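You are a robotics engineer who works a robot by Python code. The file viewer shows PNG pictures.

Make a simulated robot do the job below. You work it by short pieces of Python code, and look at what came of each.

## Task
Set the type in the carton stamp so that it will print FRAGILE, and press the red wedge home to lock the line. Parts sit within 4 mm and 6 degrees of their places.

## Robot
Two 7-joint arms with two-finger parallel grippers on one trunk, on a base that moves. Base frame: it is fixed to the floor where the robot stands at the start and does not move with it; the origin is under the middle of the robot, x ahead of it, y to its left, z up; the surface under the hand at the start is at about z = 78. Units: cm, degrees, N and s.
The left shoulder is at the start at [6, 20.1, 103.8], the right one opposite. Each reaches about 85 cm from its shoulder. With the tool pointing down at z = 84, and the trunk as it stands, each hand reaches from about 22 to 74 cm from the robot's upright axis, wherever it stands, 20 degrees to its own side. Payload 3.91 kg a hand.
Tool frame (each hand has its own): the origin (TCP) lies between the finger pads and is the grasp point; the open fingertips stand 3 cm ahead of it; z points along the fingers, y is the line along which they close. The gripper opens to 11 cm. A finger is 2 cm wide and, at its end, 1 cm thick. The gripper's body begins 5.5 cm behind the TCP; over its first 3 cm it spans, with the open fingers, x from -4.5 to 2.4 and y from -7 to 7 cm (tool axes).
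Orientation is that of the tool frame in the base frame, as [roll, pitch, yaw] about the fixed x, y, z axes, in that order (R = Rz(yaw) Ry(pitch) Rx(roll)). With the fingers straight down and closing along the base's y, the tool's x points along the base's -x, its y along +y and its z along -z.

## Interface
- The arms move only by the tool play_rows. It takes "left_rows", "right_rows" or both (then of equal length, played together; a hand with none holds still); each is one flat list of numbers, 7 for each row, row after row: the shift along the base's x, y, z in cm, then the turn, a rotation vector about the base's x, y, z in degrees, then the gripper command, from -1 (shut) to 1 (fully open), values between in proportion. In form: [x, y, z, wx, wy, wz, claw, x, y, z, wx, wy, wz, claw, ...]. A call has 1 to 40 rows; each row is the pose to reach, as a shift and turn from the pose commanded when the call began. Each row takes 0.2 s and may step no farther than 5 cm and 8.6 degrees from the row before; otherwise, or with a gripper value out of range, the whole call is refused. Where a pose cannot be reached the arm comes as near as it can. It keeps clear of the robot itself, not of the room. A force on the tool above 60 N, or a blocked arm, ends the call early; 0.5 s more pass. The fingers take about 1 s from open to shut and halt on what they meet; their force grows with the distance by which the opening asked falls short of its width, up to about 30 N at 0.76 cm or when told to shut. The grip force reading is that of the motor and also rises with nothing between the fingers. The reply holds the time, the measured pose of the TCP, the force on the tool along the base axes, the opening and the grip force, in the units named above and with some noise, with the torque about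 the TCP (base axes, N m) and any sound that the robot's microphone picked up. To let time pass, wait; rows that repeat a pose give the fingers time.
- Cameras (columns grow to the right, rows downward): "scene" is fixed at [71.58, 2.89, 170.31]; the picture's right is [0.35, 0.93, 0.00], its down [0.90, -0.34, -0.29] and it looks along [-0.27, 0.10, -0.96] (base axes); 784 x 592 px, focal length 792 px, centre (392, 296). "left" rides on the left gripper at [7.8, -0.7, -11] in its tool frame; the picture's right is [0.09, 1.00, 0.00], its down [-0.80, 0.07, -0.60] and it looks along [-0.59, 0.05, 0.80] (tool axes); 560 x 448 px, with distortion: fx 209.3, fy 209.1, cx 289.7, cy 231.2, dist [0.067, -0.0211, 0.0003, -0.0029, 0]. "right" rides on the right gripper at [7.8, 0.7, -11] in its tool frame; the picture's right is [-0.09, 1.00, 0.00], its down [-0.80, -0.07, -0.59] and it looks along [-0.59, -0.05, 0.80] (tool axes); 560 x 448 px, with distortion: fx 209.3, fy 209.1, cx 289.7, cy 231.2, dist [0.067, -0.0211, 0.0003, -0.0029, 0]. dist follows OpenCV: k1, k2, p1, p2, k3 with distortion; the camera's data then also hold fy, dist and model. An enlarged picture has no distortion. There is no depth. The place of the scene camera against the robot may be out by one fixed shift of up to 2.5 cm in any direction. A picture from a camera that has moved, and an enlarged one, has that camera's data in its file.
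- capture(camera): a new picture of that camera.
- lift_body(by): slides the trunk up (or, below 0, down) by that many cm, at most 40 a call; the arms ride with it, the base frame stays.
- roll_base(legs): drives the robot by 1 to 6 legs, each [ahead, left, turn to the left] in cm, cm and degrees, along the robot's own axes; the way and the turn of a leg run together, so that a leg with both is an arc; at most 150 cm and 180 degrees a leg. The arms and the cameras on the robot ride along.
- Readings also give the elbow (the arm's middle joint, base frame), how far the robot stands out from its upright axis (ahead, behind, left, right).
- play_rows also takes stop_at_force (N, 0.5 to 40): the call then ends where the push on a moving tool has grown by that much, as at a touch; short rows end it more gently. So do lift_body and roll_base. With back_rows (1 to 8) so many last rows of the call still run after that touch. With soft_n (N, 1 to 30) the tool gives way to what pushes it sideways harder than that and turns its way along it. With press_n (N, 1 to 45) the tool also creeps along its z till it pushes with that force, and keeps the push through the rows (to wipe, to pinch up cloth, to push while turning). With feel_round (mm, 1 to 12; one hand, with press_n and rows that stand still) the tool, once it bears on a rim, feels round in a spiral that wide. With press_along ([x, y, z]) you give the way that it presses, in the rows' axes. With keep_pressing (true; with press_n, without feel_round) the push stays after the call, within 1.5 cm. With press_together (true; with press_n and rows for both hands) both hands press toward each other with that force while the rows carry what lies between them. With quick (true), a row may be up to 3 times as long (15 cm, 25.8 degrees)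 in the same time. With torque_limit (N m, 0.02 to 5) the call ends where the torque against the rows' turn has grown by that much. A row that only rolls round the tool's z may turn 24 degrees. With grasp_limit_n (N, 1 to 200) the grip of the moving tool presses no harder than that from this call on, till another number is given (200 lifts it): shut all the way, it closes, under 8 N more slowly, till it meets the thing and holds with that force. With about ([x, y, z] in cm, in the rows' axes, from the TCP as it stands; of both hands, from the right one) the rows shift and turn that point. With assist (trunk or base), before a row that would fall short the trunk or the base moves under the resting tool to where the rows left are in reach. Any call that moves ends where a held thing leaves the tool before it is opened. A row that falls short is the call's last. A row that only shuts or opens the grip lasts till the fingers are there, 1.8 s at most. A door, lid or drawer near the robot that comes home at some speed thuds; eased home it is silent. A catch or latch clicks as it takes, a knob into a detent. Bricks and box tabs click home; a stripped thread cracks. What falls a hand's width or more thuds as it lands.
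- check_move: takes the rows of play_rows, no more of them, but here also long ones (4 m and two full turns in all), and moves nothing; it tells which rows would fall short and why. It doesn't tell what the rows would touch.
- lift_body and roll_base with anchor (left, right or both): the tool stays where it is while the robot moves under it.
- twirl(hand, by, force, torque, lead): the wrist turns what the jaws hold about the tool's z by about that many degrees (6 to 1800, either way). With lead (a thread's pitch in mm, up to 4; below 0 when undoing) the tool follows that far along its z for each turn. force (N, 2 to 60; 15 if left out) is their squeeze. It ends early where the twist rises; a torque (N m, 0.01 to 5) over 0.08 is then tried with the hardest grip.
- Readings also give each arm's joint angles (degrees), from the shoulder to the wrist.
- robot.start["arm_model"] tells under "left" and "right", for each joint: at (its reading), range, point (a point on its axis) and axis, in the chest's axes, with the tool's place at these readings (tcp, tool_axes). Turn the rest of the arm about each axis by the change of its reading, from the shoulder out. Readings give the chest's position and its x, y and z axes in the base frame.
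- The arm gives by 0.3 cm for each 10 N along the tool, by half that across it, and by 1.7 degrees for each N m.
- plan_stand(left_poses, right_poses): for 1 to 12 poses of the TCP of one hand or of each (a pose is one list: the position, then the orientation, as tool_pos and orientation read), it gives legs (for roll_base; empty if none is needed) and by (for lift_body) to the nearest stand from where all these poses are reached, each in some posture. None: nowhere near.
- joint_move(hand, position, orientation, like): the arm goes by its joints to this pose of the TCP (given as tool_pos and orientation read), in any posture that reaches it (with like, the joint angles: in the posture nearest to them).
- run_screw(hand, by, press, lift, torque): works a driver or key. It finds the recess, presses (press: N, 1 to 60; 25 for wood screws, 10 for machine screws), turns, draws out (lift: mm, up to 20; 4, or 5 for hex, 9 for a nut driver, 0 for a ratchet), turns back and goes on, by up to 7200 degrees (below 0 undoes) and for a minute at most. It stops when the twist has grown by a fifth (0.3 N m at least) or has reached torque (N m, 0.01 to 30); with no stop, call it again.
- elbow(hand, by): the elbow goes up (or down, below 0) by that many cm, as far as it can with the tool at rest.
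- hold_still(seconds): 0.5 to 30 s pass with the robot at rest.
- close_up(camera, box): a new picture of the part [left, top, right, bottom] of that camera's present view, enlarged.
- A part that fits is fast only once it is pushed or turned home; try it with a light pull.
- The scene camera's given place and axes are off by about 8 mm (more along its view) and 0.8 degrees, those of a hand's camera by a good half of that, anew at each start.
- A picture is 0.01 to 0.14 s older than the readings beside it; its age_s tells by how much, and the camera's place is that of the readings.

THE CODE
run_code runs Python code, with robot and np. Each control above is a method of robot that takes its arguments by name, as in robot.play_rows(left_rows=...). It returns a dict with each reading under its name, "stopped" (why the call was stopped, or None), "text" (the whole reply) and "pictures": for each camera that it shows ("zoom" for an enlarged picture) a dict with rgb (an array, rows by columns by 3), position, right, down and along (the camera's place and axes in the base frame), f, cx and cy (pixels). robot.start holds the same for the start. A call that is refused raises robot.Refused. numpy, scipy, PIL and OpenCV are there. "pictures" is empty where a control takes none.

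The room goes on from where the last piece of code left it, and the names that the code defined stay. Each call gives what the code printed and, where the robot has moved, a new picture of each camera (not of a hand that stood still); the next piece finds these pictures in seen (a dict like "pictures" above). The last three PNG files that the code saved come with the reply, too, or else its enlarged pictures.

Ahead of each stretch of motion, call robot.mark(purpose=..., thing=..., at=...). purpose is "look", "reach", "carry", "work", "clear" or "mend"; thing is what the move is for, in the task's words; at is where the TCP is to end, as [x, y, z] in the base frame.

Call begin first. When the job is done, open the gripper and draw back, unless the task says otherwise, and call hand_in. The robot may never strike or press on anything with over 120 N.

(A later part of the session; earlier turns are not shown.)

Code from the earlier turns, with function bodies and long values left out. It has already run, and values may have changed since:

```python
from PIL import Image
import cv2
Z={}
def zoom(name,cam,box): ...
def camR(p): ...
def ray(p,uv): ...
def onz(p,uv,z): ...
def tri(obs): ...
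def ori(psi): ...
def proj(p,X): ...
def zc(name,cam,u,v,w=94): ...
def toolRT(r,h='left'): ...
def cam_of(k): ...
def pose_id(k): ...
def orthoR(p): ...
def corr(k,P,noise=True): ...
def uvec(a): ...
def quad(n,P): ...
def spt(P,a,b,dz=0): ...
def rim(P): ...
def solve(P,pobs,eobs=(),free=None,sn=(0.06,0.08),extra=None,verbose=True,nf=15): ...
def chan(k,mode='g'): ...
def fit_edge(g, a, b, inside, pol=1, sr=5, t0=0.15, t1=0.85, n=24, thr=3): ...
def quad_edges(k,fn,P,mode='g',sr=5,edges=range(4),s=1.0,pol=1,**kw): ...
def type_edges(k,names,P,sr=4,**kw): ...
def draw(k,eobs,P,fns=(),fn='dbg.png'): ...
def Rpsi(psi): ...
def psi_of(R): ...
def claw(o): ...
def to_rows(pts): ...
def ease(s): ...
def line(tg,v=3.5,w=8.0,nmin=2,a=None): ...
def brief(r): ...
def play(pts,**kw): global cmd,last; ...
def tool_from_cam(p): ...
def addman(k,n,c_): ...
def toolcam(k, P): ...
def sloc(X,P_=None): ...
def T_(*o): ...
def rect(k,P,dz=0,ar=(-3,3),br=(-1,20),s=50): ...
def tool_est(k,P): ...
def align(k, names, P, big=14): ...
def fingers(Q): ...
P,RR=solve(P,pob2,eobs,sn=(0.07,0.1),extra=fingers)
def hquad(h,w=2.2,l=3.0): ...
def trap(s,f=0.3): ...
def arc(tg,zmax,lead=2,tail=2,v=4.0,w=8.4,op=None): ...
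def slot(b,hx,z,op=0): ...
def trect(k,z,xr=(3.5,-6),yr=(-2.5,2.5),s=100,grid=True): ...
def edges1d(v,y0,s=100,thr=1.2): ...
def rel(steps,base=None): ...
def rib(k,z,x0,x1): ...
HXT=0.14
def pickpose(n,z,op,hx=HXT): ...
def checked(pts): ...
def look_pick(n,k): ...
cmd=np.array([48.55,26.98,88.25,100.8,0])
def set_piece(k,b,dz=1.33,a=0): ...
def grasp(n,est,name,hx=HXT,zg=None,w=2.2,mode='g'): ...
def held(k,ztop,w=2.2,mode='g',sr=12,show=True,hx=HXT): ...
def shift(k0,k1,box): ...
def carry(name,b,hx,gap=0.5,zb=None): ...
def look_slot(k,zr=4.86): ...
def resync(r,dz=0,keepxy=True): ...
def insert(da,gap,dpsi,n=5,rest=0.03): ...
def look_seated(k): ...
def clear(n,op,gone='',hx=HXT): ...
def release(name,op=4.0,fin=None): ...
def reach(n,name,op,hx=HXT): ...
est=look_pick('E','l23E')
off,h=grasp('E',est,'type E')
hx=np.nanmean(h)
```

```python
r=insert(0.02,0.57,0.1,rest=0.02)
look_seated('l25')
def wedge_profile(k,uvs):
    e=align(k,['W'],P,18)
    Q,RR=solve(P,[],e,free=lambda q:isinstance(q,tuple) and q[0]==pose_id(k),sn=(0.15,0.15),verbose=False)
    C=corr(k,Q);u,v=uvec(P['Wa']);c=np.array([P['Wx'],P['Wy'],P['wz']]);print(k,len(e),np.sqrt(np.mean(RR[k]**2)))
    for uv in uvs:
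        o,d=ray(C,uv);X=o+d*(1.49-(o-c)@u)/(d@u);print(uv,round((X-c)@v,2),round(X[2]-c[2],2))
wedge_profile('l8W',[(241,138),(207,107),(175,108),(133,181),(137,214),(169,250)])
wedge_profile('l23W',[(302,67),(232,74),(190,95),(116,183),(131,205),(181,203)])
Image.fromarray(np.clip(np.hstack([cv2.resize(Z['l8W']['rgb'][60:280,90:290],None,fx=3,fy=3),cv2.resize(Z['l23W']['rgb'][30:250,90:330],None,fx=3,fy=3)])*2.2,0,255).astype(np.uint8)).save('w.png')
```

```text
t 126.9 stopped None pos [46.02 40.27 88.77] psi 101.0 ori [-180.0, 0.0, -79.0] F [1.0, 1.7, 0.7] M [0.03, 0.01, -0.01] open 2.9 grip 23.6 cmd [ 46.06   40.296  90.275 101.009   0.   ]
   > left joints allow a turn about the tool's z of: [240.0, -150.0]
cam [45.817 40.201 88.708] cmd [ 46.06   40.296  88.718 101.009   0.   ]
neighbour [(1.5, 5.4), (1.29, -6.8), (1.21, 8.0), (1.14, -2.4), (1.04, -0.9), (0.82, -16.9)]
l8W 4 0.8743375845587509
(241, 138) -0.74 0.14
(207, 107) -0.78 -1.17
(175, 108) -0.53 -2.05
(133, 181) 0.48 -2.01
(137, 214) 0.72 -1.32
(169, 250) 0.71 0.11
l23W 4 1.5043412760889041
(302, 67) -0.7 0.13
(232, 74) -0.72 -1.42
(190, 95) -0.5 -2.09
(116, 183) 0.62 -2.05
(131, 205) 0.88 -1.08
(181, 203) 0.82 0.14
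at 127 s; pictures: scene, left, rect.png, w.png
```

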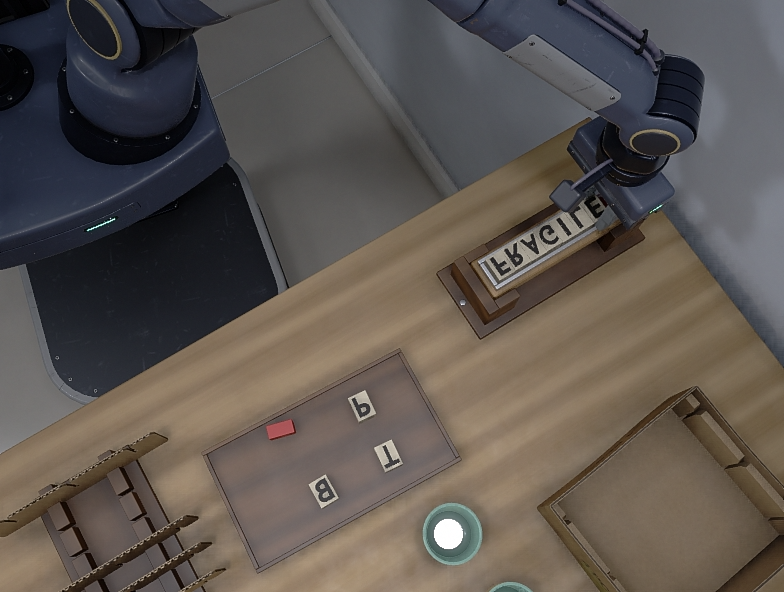

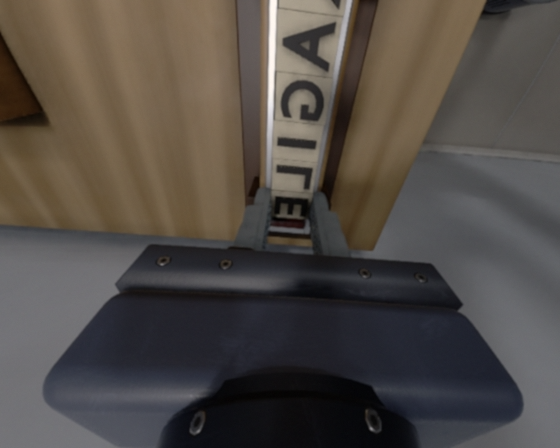

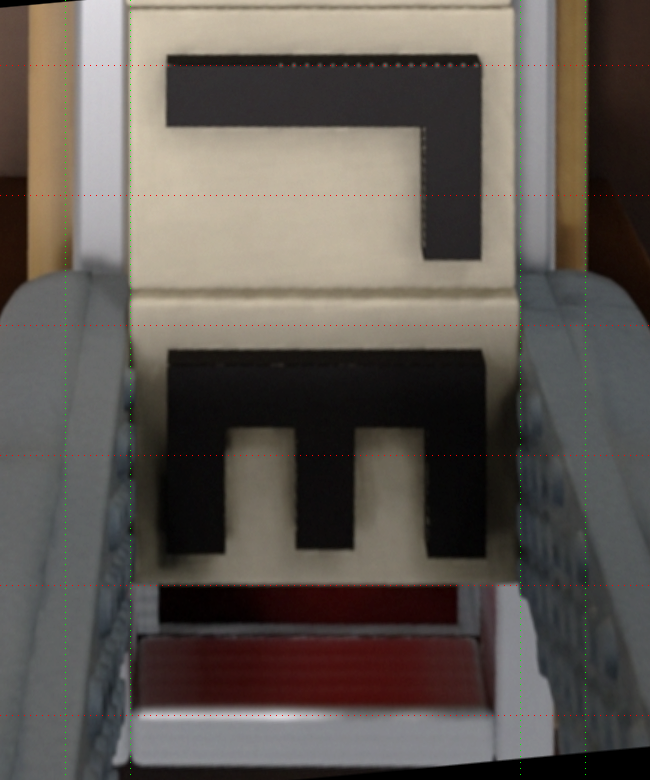

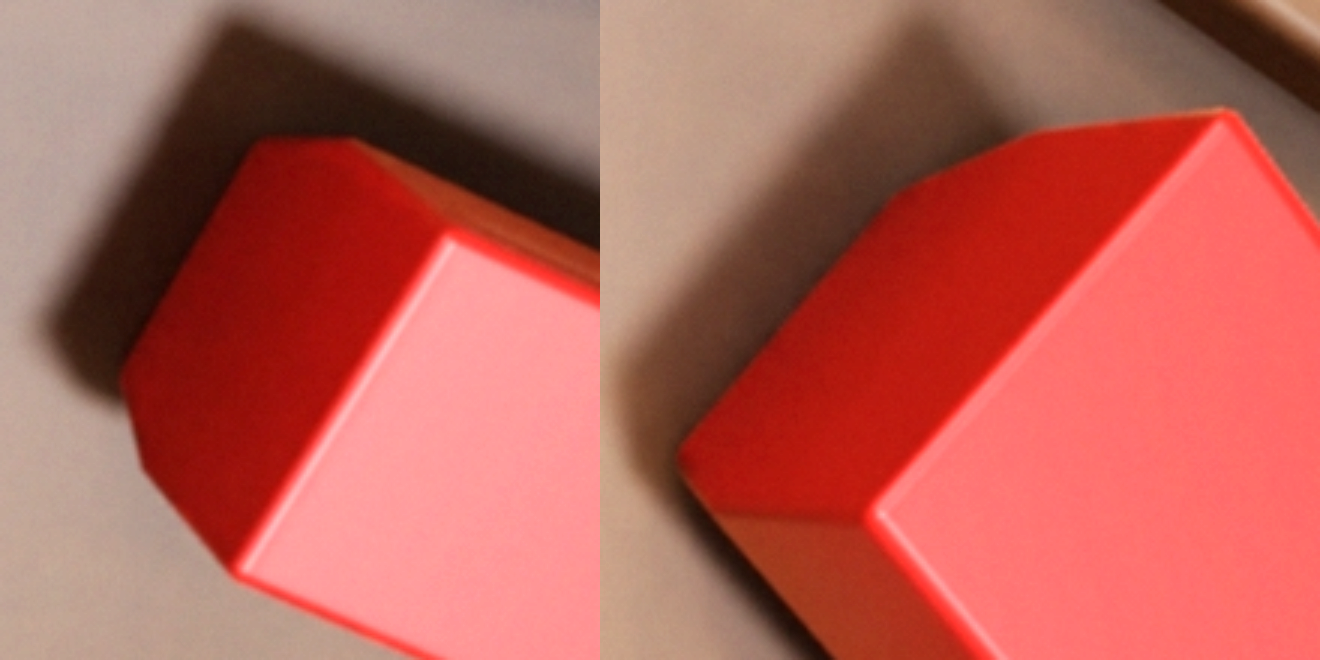

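```python
P['wz']=P['zt']
ew=align('t2',['W'],P,6)+align('l1a',['W'],P,6)+align('r0a',['W'],P,6)
P,RR=solve(P,[],ew,free=lambda q:q in('Wx','Wy','Wa','ww','wl'))
release('type E',4.0)
BIAS=np.array([0.08,0.33,0.05,0,0])
reach('W','red wedge',4.0,hx=0.22)
est=look_pick('W','l26W')
zc('sL','scene',575,227,130)
Image.fromarray(Z['sL']['rgb']).save('s.png')
```

```text
rms {'l1a': 0.3, 'r0a': 0.9, 't2': 0.3}
ww=1.57±0.02; wl=3.01±0.02; Wx=56.17±0.01; Wy=-2.55±0.01; Wa=-95.01±0.40
t 128.1 stopped None pos [45.95 40.02 88.75] psi 101.0 ori [-180.0, 0.0, -79.0] F [1.1, -1.0, -0.4] M [-0.02, 0.04, -0.01] open 4.0 grip 0.0 cmd [ 46.06   40.296  88.718 101.009   4.   ]
   > left_mean force: [-0.07, 1.6, 0.12]
   > right_mean force: [-0.3, -0.02, -0.06]
   > left joints allow a turn about the tool's z of: [240.0, -150.0]
t 132.9 stopped None pos [56.41 -2.49 84.76] psi -4.9 ori [180.0, -0.2, 175.1] F [-1.0, -0.9, 0.2] M [0.03, 0.01, 0.0] open 4.0 grip 0.1 cmd [56.469 -2.237 84.65  -5.01   4.   ]
   > left joints allow a turn about the tool's z of: [210.0, -210.0]
[-8.5, 42.5, -6.9, 98.9, -23.0, 42.6, 15.7] [36.66, 4.88, 128.72]
edges 4 rms 0.6256457611577618 tool [56.314 -2.561 84.865] -4.999259490756416 cam [56.458 -2.414 84.742] cmd [56.469 -2.237 84.65  -5.01   4.   ]
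at 133 s; pictures: scene, left, pick.png, s.png
```

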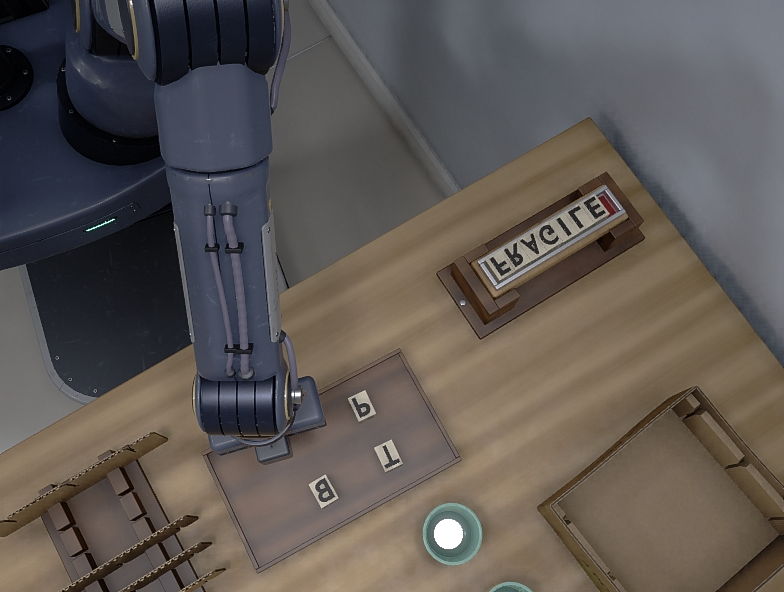

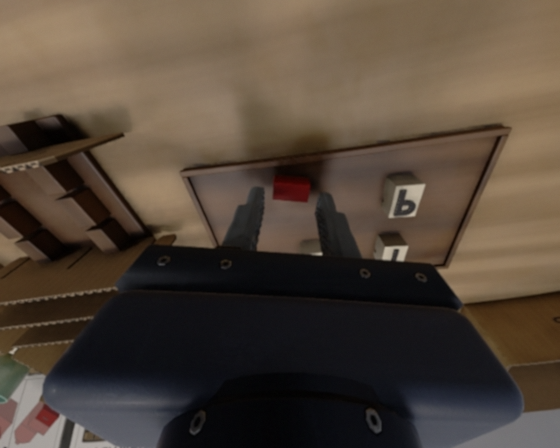

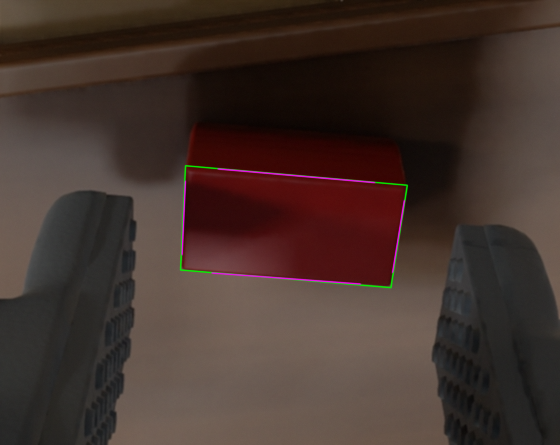

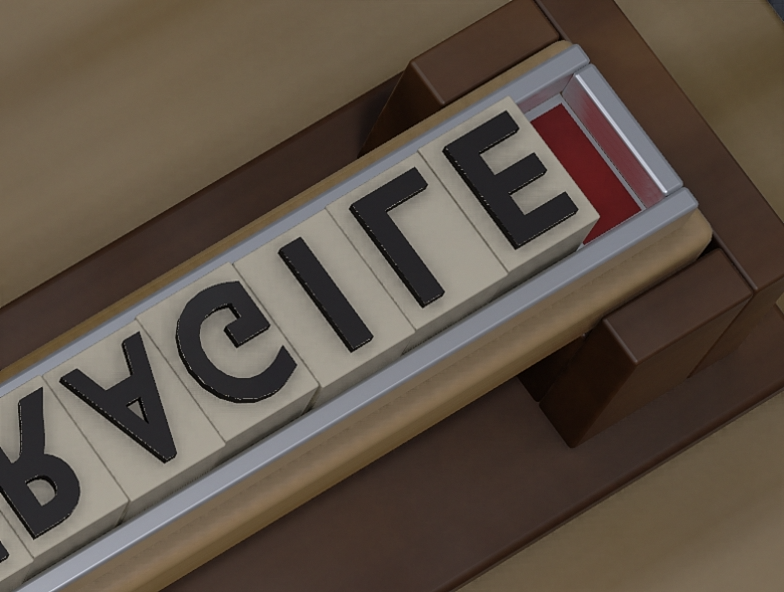

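```python
print('E back',[sloc(onz(corr('sL',P),uv,P['sz']+1.33)) for uv in [(510,96),(599,215)]],'wall',[sloc(onz(corr('sL',P),uv,P['sz'])) for uv in [(575,76),(665,194)]])
est[2]=84.78
off,h=grasp('W',est,'red wedge',hx=0.2,w=1.55,mode='r');print(off)
hx=np.nanmean(h)
Image.fromarray(Z['lhW']['rgb']).save('w.png')
assert 2.8<last['left_opening']<3.0 and abs(hx-0.2)<0.2
SB=np.array([0.13,0.24,off[2]+0.05,0.2,0])
r=carry('red wedge',16.78,hx,gap=0.25)
look_slot('l27')
```

```text
E back [array([-1.427, 15.728,  1.33 ]), array([ 1.486, 15.727,  1.33 ])] wall [array([-1.416, 17.716,  0.   ]), array([ 1.537, 17.734,  0.   ])]
t 134.9 stopped None pos [56.42 -2.5  82.7 ] psi -4.9 ori [-179.8, 0.0, 175.1] F [-0.1, -1.5, 3.1] M [-0.05, 0.02, 0.01] open 2.9 grip 23.1 cmd [56.525 -2.24  82.62  -5.02   0.   ]
   > left joints allow a turn about the tool's z of: [220.0, -210.0]
held [0.149, 0.132] cam [56.26  -2.473 82.689]
[ 0.156  0.325 -0.13  -0.01 ]
t 139.8 stopped None pos [45.63 42.61 89.87] psi 101.1 ori [180.0, 0.1, -78.9] F [-0.3, -0.3, 0.4] M [-0.03, 0.06, 0.02] open 2.9 grip 23.9 cmd [ 45.575  42.763  90.06  100.959   0.   ]
   > left joints allow a turn about the tool's z of: [240.0, -150.0]
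[32.8, 36.8, -30.8, 68.7, 7.6, 61.6, 42.7] [30.91, 19.32, 125.49]
cam [45.574 42.624 90.083]
rib [(-0.015, 0.21), (-0.425, 0.07), (-1.26, 0.08), (-0.7, 0.08)]
held [0.278, nan]
neighbour [(1.86, 5.2), (1.8, 4.9), (1.54, -14.2), (1.39, -2.0), (1.06, 2.5)]
at 140 s; pictures: scene, left, w.png, rect.png
```

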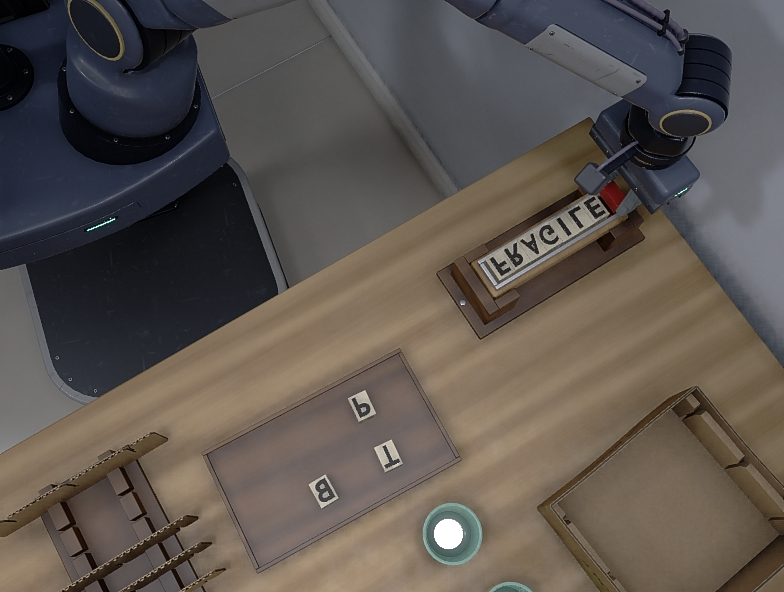

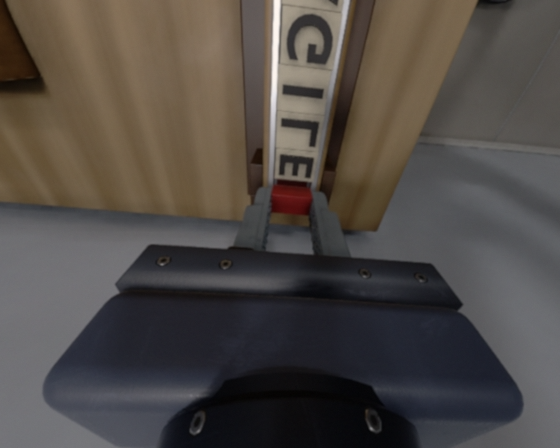

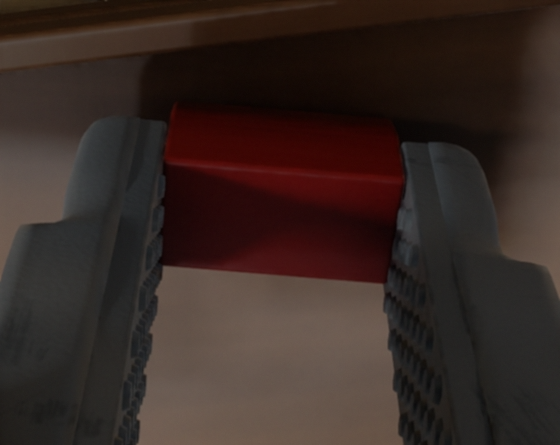

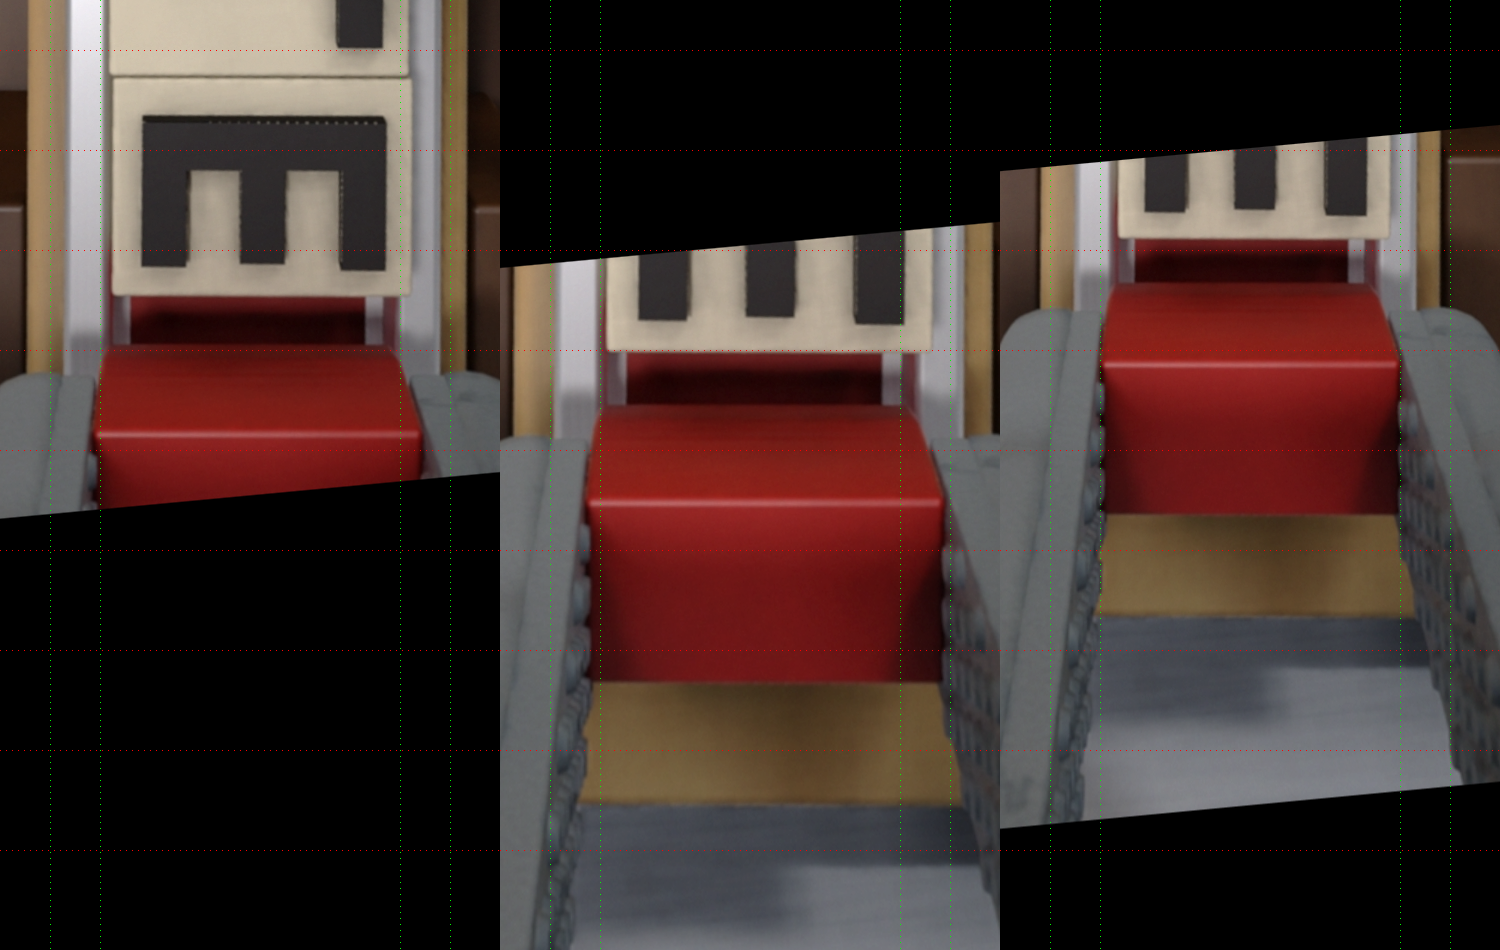

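```python
r=play(rel([(-0.085,-0.3,-0.08),(-0.085,-0.39,-0.2)]),grasp_limit_n=200)
zc('l28','left',291,195)
im=trect('l28',5.5,(0.75,0.6),grid=False).astype(float).mean(0);red=np.where(im[:,0]>1.9*im[:,1]+3)[0];red=red[(red>112)&(red<392)]
cy=-2.5+(red.min()+red.max())/200;print('red patch centre',cy,(red.max()-red.min())/100)
im=trect('l28',3.3,(2.0,0.6),(-1.35,-1.2),grid=False);print('E back',[(round(2.0-a_,2),b_) for a_,b_ in edges1d(im.mean((1,2)),0,thr=2)])
Image.fromarray(np.clip(1.4*trect('l28',4.65,(3.5,-2.5),s=130),0,255).astype(np.uint8)).save('a.png')
if abs(cy)<0.05:
    robot.mark(purpose='work',thing='red wedge',at=list(map(float,slot(16.78,hx,88.65)[:3])))
    r=play(rel([(-cy,0,0)]*10),press_n=20);print(r['text']);resync(r)
    look_seated('l29')
```

```text
t 140.6 stopped None pos [45.54 42.21 89.89] psi 101.1 ori [179.9, 0.0, -78.9] F [0.5, -0.3, -1.0] M [-0.01, 0.02, 0.0] open 2.88 grip 29.8 cmd [ 45.564  42.364  89.86  100.959   0.   ]
   > left joints allow a turn about the tool's z of: [240.0, -150.0]
Traceback (most recent call last):
  File "code49", line 5, in <module>
    cy=-2.5+(red.min()+red.max())/200;print('red patch centre',cy,(red.max()-red.min())/100)
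             ~~~~~~~^^
ValueError: zero-size array to reduction operation minimum which has no identity
at 141 s; pictures: scene, left, 199_zoom.png
```

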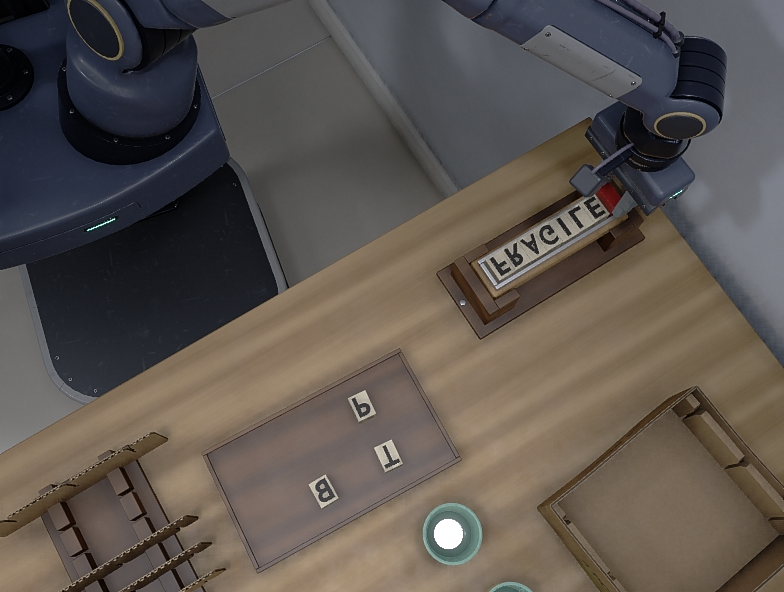

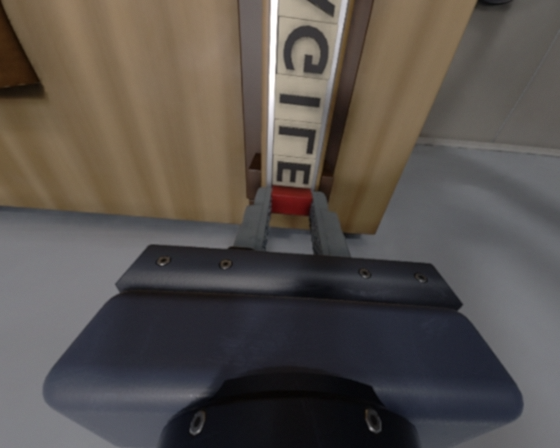

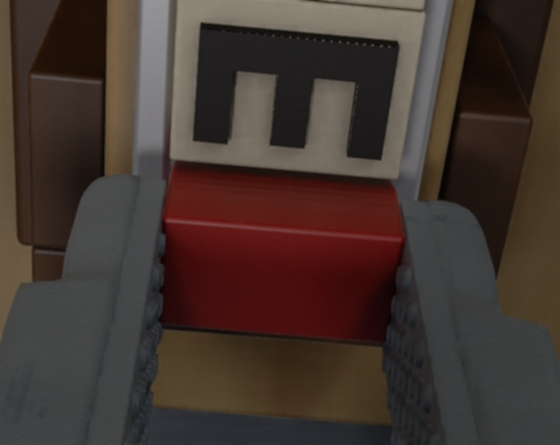

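```python
im=trect('l28',4.65,(1.3,0.9),grid=False);print(edges1d(im.mean((0,2)),-2.5,thr=2))
im=trect('l27',4.83,(1.3,0.9),grid=False);print(edges1d(im.mean((0,2)),-2.5,thr=2))
im=trect('l24',5.07,(1.3,0.9),grid=False);print(edges1d(im.mean((0,2)),-2.5,thr=2))
im=trect('l28',3.3,(2.0,0.6),(-1.35,-1.2),grid=False);print('E back',[(round(2.0-a_,2),b_) for a_,b_ in edges1d(im.mean((1,2)),0,thr=2)])
Image.fromarray(np.clip(1.4*trect('l28',4.65,(3.5,-2.5),s=130),0,255).astype(np.uint8)).save('a.png')
```

```text
[(-2.48, 15.5), (-2.03, 5.4), (-1.68, -9.9), (-1.58, 15.1), (-1.27, -16.0), (-0.74, 11.2), (-0.2, -13.2), (0.3, 11.4), (0.87, -12.0), (1.39, 15.8), (1.66, -7.9), (1.75, 2.9), (1.91, -4.0), (1.99, -8.7), (2.04, 3.1), (2.28, -14.3), (2.37, 3.5)]
[(-2.42, -5.6), (-2.36, 17.4), (-1.9, 5.8), (-1.54, -11.2), (-1.44, 13.5), (-1.24, -3.1), (1.32, 2.9), (1.69, 2.3), (1.79, -3.1), (2.05, -4.0), (2.13, -8.0), (2.18, 2.4), (2.41, -15.5), (2.47, 2.6)]
[(-2.45, 17.6), (-2.0, 7.0), (-1.64, -10.7), (-1.57, -4.0), (-1.51, 3.3), (-1.4, 4.5), (-1.1, -2.9), (-0.86, -6.3), (-0.62, -2.1), (-0.57, 6.7), (1.41, -4.1), (1.6, 6.5), (1.95, -5.0), (2.03, -9.5), (2.08, 3.3), (2.33, -15.3)]
E back [(1.42, 4.1), (1.14, -17.3)]
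at 141 s; pictures: a.png
```

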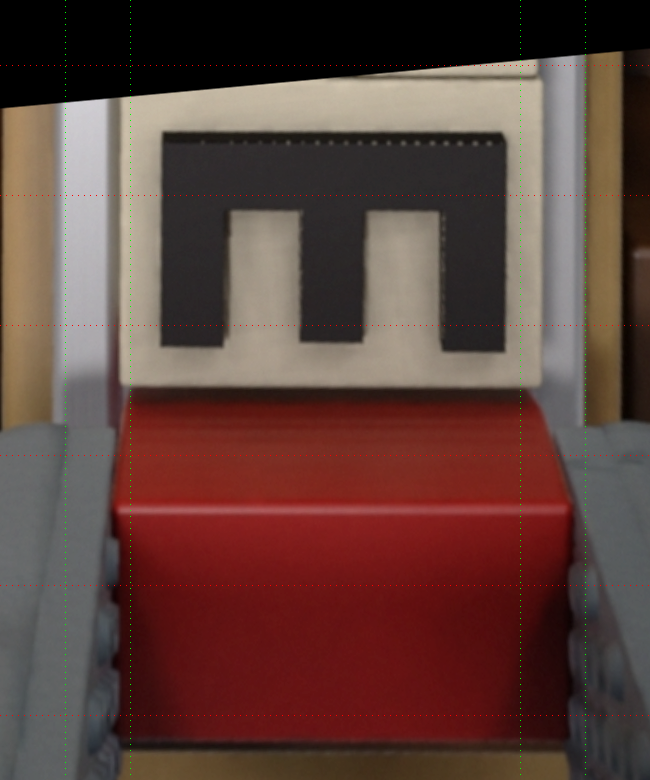

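```python
robot.mark(purpose='work',thing='red wedge',at=list(map(float,slot(16.78,hx,88.65)[:3])))
r=play(rel([(0.05,0.02,0)]*12),press_n=18);print(r['text']);resync(r)
look_seated('l29')
```

```text
t 143.2 stopped None pos [45.55 42.39 88.66] psi 101.2 ori [-179.7, 0.2, -78.8] F [-2.2, 0.9, 17.8] M [-0.12, -0.04, 0.01] open 2.88 grip 29.0 cmd [ 45.609  42.393  89.86  100.959   0.   ]
   > left_mean force: [-2.15, 1.16, 14.54]
   > right_mean force: [0.1, 0.02, -0.06]
   > left joints allow a turn about the tool's z of: [240.0, -150.0]
   > heard: snap
time: 143.2
left_tool_pos: [45.55, 42.39, 88.66]
left_orientation: [-179.7, 0.2, -78.8]
left_ft_force: [-2.2, 0.9, 17.8]
left_mean force: [-2.15, 1.16, 14.54]
left_wrist_torque: [-0.12, -0.04, 0.01]
left_opening: 2.88
left_grasp_force: 29.0
left_joint angles: [33.3, 37.9, -30.4, 69.7, 8.2, 59.3, 42.4]
left_elbow: [31.25, 19.42, 124.77]
right_tool_pos: [45.43, -25.88, 112.82]
right_orientation: [-179.9, -0.1, -179.8]
right_ft_force: [0.2, -0.5, -0.3]
right_mean force: [0.1, 0.02, -0.06]
right_wrist_torque: [-0.02, 0.0, 0.01]
right_opening: 10.99
right_grasp_force: 0.0
right_joint angles: [-34.6, 16.8, 3.9, 91.2, -16.7, 85.1, 41.8]
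right_elbow: [22.42, -46.84, 135.88]
left joints allow a turn about the tool's z of: [240.0, -150.0]
trunk travel left (down, up): [-48.2, 10.8]
robot x, y, heading: [8.32, -20.65, 0.3]
stands out: [43.5, 28.7, 68.3, 33.3]
chest position: [8.26, -20.76, 103.69]
chest axes: [[1.0, 0.0033, -0.0006], [-0.0033, 1.0, 0.0], [0.0006, 0.0, 1.0]]
heard: snap
cam [45.504 42.281 88.595] cmd [ 45.609  42.393  88.093 100.959   0.   ]
neighbour [(1.53, 6.0), (1.46, 5.8), (1.22, -22.0), (1.02, 1.3), (0.89, 7.7), (0.83, -6.6)]
at 143 s; pictures: scene, left, rect.png
```

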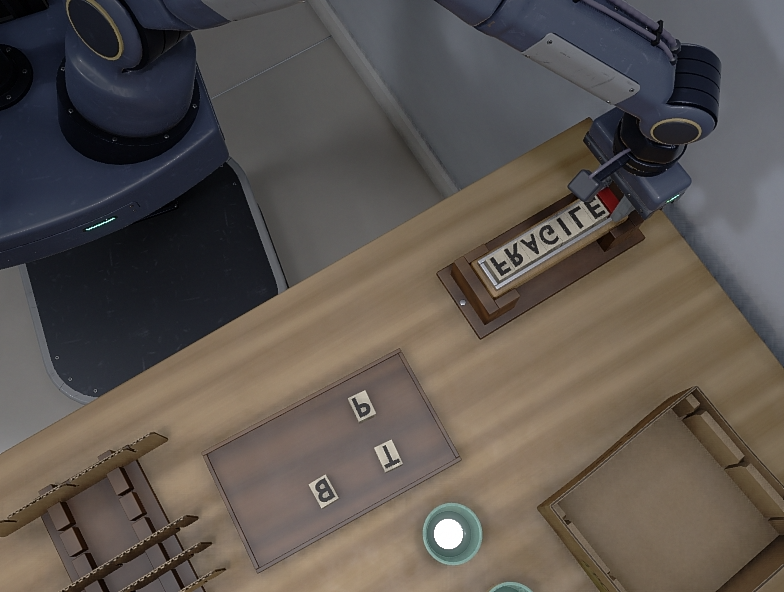

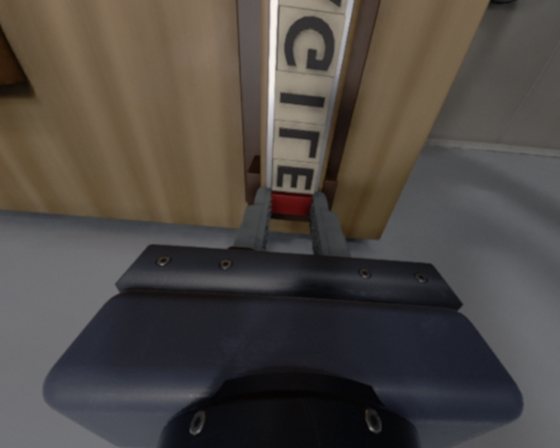

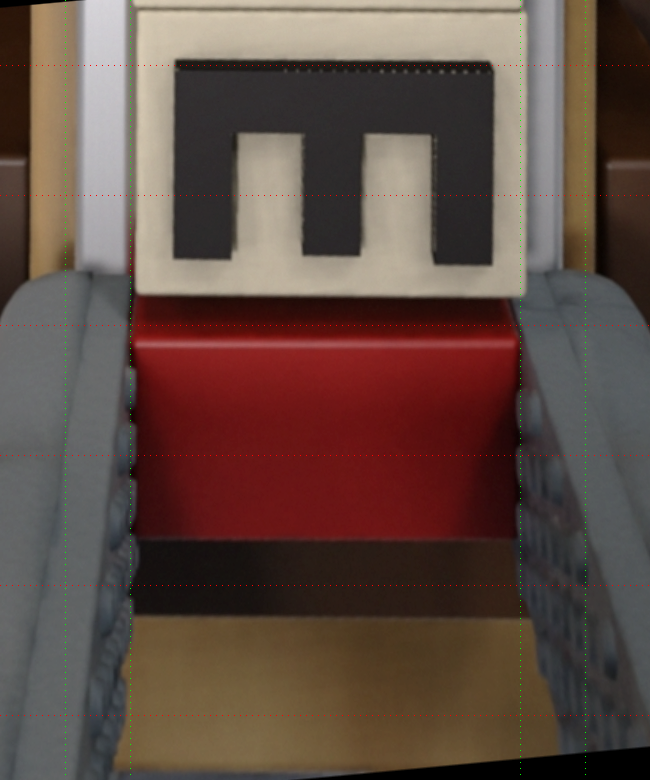

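```python
zc('sP0','scene',560,235,130)
robot.mark(purpose='work',thing='red wedge',at=[45.55,42.35,88.85])
r=play(rel([(-0.03,0,0.35),(-0.03,0,0.6),(-0.03,0,0.78),(-0.03,0,0.78),(-0.03,0,0.78)]))
look_seated('l30');print(tool_from_cam(Z['l30'])[1])
zc('sP1','scene',560,235,130)
print('scene shift of L/E',shift('sP0','sP1',(440,110,620,270)),'of R/A',shift('sP0','sP1',(60,300,260,480)))
print('hand cam: E',shift('l29','l30',(180,30,420,190)),'cradle',shift('l29','l30',(10,60,100,170)))
```

```text
t 144.3 stopped None pos [45.54 42.38 88.66] psi 101.2 ori [-179.7, 0.2, -78.8] F [0.9, 3.6, 2.0] M [0.01, -0.1, 0.02] open 2.88 grip 29.7 cmd [ 45.58   42.387  88.873 100.959   0.   ]
   > left_mean force: [1.08, 3.08, 2.02]
   > right_mean force: [0.1, 0.22, -0.24]
   > left joints allow a turn about the tool's z of: [240.0, -150.0]
neighbour [(1.53, 6.1), (1.46, 6.0), (1.22, -22.7), (1.02, 1.3), (0.89, 8.0), (0.83, -6.8)]
[45.487 42.275 88.597]
scene shift of L/E [-0.12 -0.15] of R/A [-0.1 -0.1]
hand cam: E [-0.27 -0.08] cradle [-0.7  -0.31]
at 144 s; pictures: scene, rect.png
```

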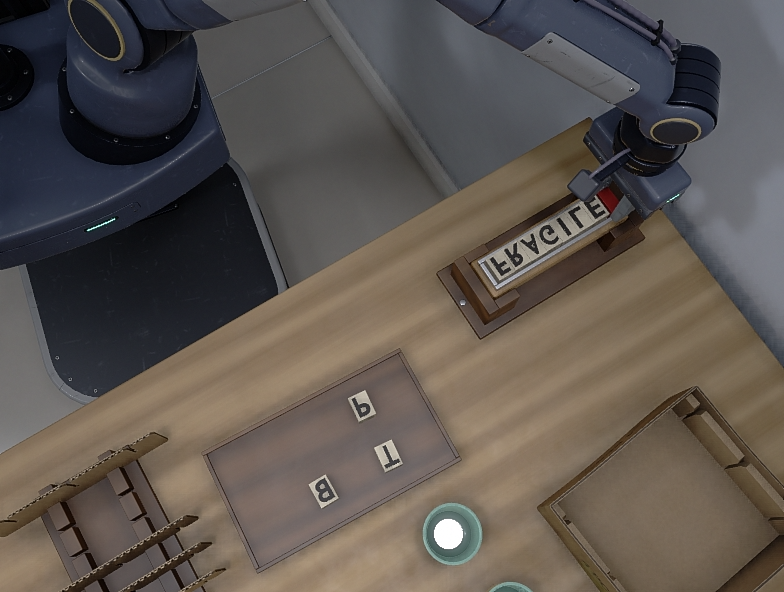

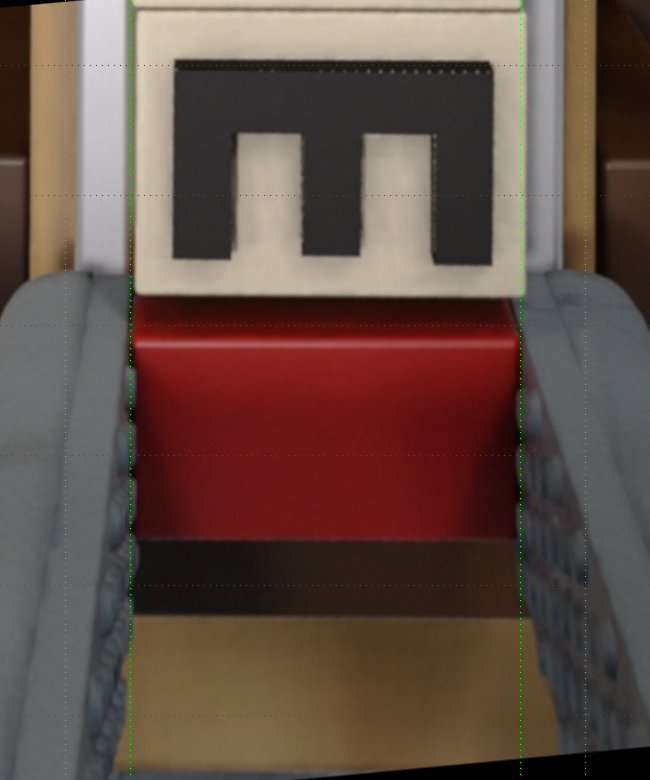

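```python
r=play(rel([(0,0.04,0.2)]+[(0,0.04,0.33)]*3))
look_seated('l31');print(tool_from_cam(Z['l31'])[1])
zc('sP2','scene',560,235,130)
print('scene shift of L/E',shift('sP0','sP2',(440,110,620,270)),'of R/A',shift('sP0','sP2',(60,300,260,480)))
print('hand cam: E',shift('l29','l31',(180,30,420,190)),'cradle',shift('l29','l31',(10,60,100,170)))
```

```text
t 145.2 stopped None pos [45.5  42.36 88.84] psi 101.4 ori [-179.9, 0.4, -78.6] F [0.7, 1.8, -2.6] M [0.25, -0.04, 0.08] open 2.88 grip 29.7 cmd [ 45.572  42.426  89.203 100.959   0.   ]
   > left_mean force: [0.67, 2.15, -2.77]
   > right_mean force: [-0.09, 0.18, -0.43]
   > left joints allow a turn about the tool's z of: [240.0, -150.0]
neighbour [(1.54, 5.8), (1.47, 5.8), (1.23, -21.8), (1.03, 1.3), (0.89, 7.3), (0.83, -6.3)]
[45.425 42.321 88.741]
scene shift of L/E [-0.62 -3.81] of R/A [-0.89 -0.72]
hand cam: E [-0.13 -4.38] cradle [-2.16 -5.18]
at 145 s; pictures: scene, rect.png
```

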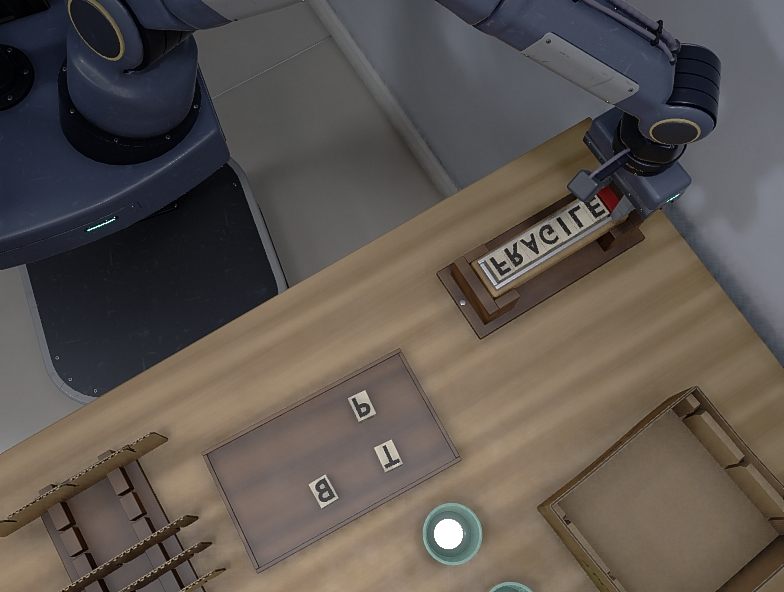

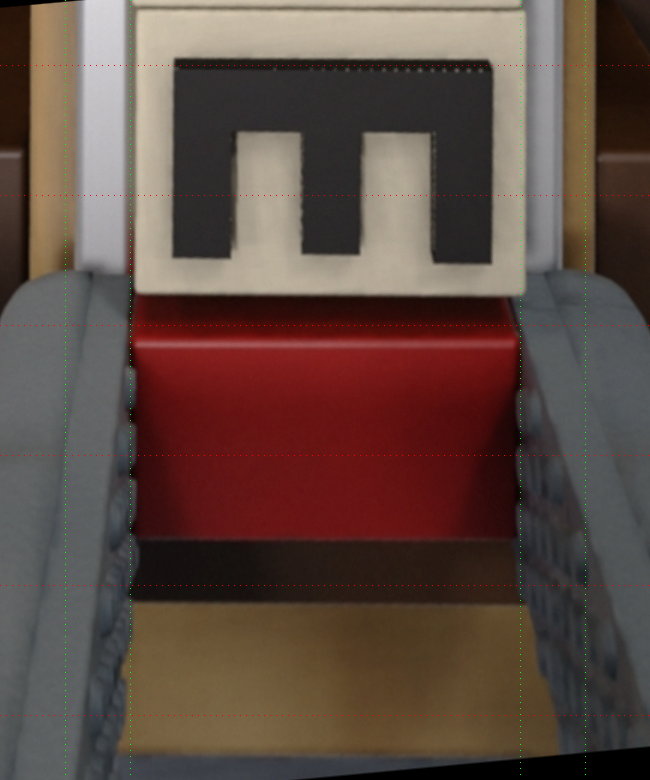

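```python
p=rel([(0,0,-0.3)])[0];q=p.copy();q[4]=5.5
robot.mark(purpose='clear',thing='red wedge',at=[40,34,104])
r=play([p,p,q])
a_=cmd.copy();tg=np.array([40,34,104,cmd[3],5.5]);pts=[]
for i in range(1,11):
    p=a_+(tg-a_)*ease(max(0,(i-3)/7));p[2]=a_[2]+(tg[2]-a_[2])*ease(i/10);pts.append(p)
r=play(checked(pts))
zoom('f1','scene',[440,225,570,325]);zoom('f2','scene',[535,165,665,265]);zoom('f3','scene',[465,170,640,302]);zoom('ft','scene',[190,335,480,585])
top=rect('f3',P,1.33,(-3,3),(-1,19.5),50)
Image.fromarray(np.vstack([top,top[::-1]])).save('line.png')
Image.fromarray(Z['f2']['rgb']).save('end.png')
Image.fromarray(((Z['ft']['rgb'].astype(float)+Z['tray']['rgb'])/2).astype(np.uint8)).save('tray.png')
print('screw',shift('s1','f1',(100,420,190,500)),'rim',shift('s1','f1',(320,345,372,395)),shift('s2','f2',(520,250,570,310)))
```

```text
t 146.5 stopped None pos [45.42 42.21 88.65] psi 101.0 ori [-179.9, -0.1, -79.0] F [-0.2, -0.4, -0.4] M [-0.03, -0.02, 0.01] open 5.48 grip 0.1 cmd [ 45.572  42.426  88.903 100.959   5.5  ]
   > left_mean force: [-0.15, 1.25, 0.48]
   > right_mean force: [0.05, 0.13, -0.17]
   > left joints allow a turn about the tool's z of: [240.0, -150.0]
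t 149.0 stopped None pos [ 39.84  33.82 103.75] psi 101.0 ori [-179.9, 0.0, -79.0] F [0.5, 0.4, 0.0] M [0.05, 0.01, 0.0] open 5.48 grip 0.0 cmd [ 40.     34.    104.    100.959   5.5  ]
   > left joints allow a turn about the tool's z of: [230.0, -120.0]
screw [-0.05  0.07] rim [-2.69  3.45] [-3.53  2.23]
at 149 s; pictures: scene, left, line.png, end.png, tray.png
```

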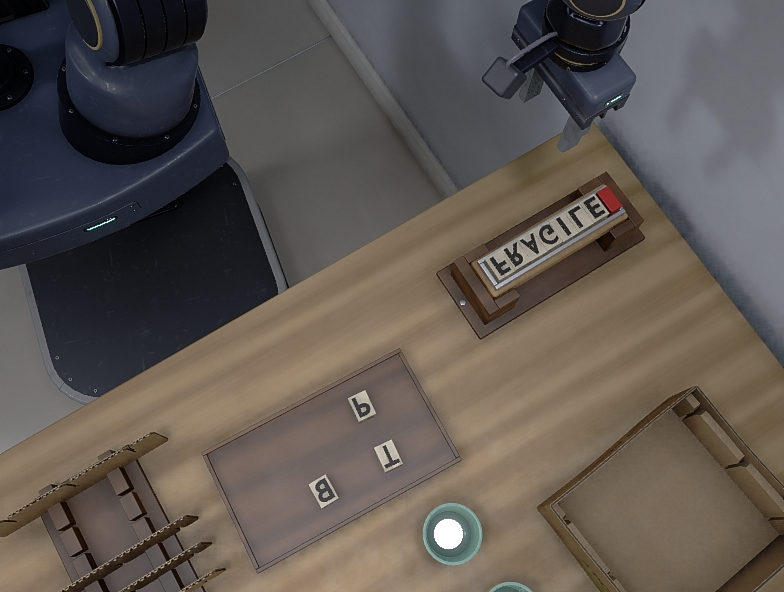

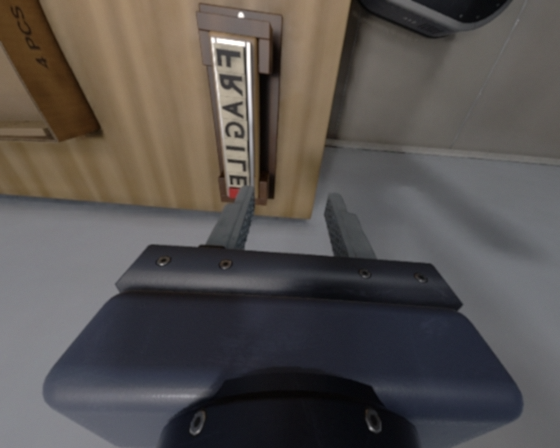

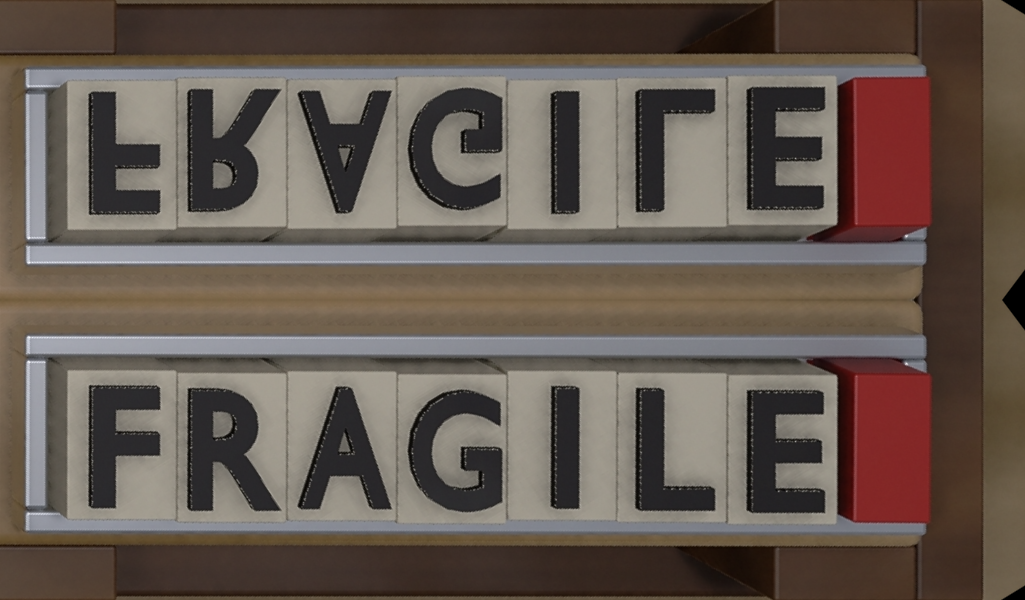

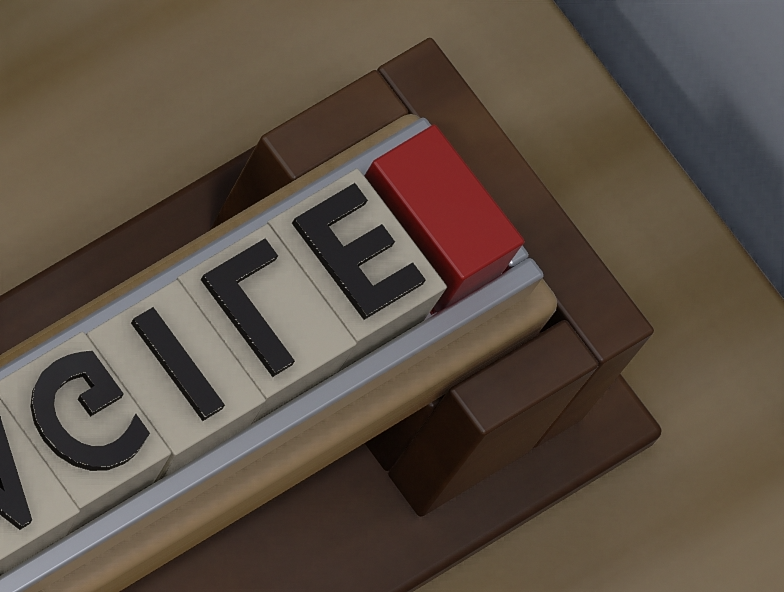

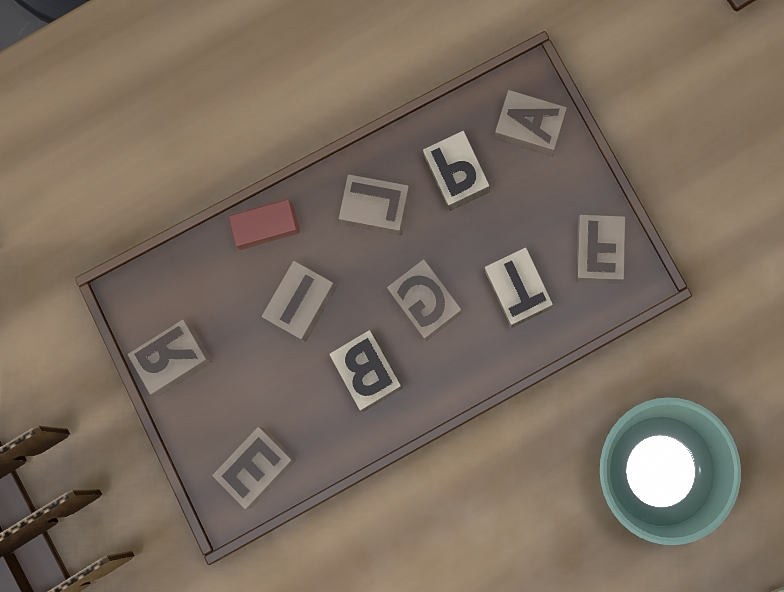

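```python
def prof(k,dz,ar,br,thr=1.0):
    im=rect(k,P,dz,ar,br,100);return edges1d(im.mean((0,2)),br[0],thr=thr)
print('start wall, empty',prof('s1',0,(-1,0.2),(-0.4,1.0)))
print('end wall, empty',prof('s2',0,(-1,1),(17.3,18.6)))
print('floor, empty',prof('s2',-0.85,(-1,0.2),(15.8,18.0),0.6))
print('l0',prof('l0a',0,(-1,0),(-0.4,1.0)),prof('l0b',0,(-1,1),(17.3,18.6)))
print('start wall, now',prof('f1',0,(-1,0.2),(-0.4,0.6)))
print('F front',prof('f1',1.33,(-1,1),(0,0.7)))
print('E back, wedge',prof('f2',1.33,(-1.4,-1.3),(15.4,17.9)))
print('width',edges1d(rect('s1',P,0,(-2.5,2.5),(2,5),100).mean((1,2)),-2.5))
```

```text
start wall, empty [(-0.34, -1.1), (-0.29, 2.5), (0.0, 29.6), (0.07, -12.8), (0.39, -16.4), (0.45, 17.6)]
end wall, empty [(17.34, -12.6), (17.82, 20.1), (17.9, -14.3), (18.23, -4.8), (18.29, -15.7)]
floor, empty [(16.25, -20.4), (17.66, 19.6), (17.76, -12.7), (17.84, -0.7)]
l0 [(0.0, 14.2), (0.36, -13.4), (0.45, 11.1)] [(17.37, -5.1), (17.81, 14.0), (17.9, -8.8), (18.27, -8.0)]
start wall, now [(-0.1, 23.9), (-0.03, -10.5), (0.29, -18.0), (0.4, 2.1)]
F front [(0.02, 2.0), (0.34, 16.7), (0.39, -2.0)]
E back, wedge [(15.72, -10.6), (15.81, -4.8), (15.89, -4.3), (16.06, 12.4), (16.12, -6.2), (17.56, -3.2), (17.6, -2.7)]
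width [(-2.25, 5.4), (-2.03, 3.0), (-1.96, 13.1), (-1.64, 12.6), (-1.6, -21.1), (-1.33, 16.9), (0.68, -32.2), (0.9, 6.5), (0.94, -19.8), (0.98, 12.8), (1.04, 23.4), (1.56, -22.2), (1.62, 16.1), (1.94, 10.2), (1.98, -21.9), (2.45, 1.4)]
at 149 s; pictures: none, as the robot has not moved
```

Request:
hand_in()

```text
Handed in.
```

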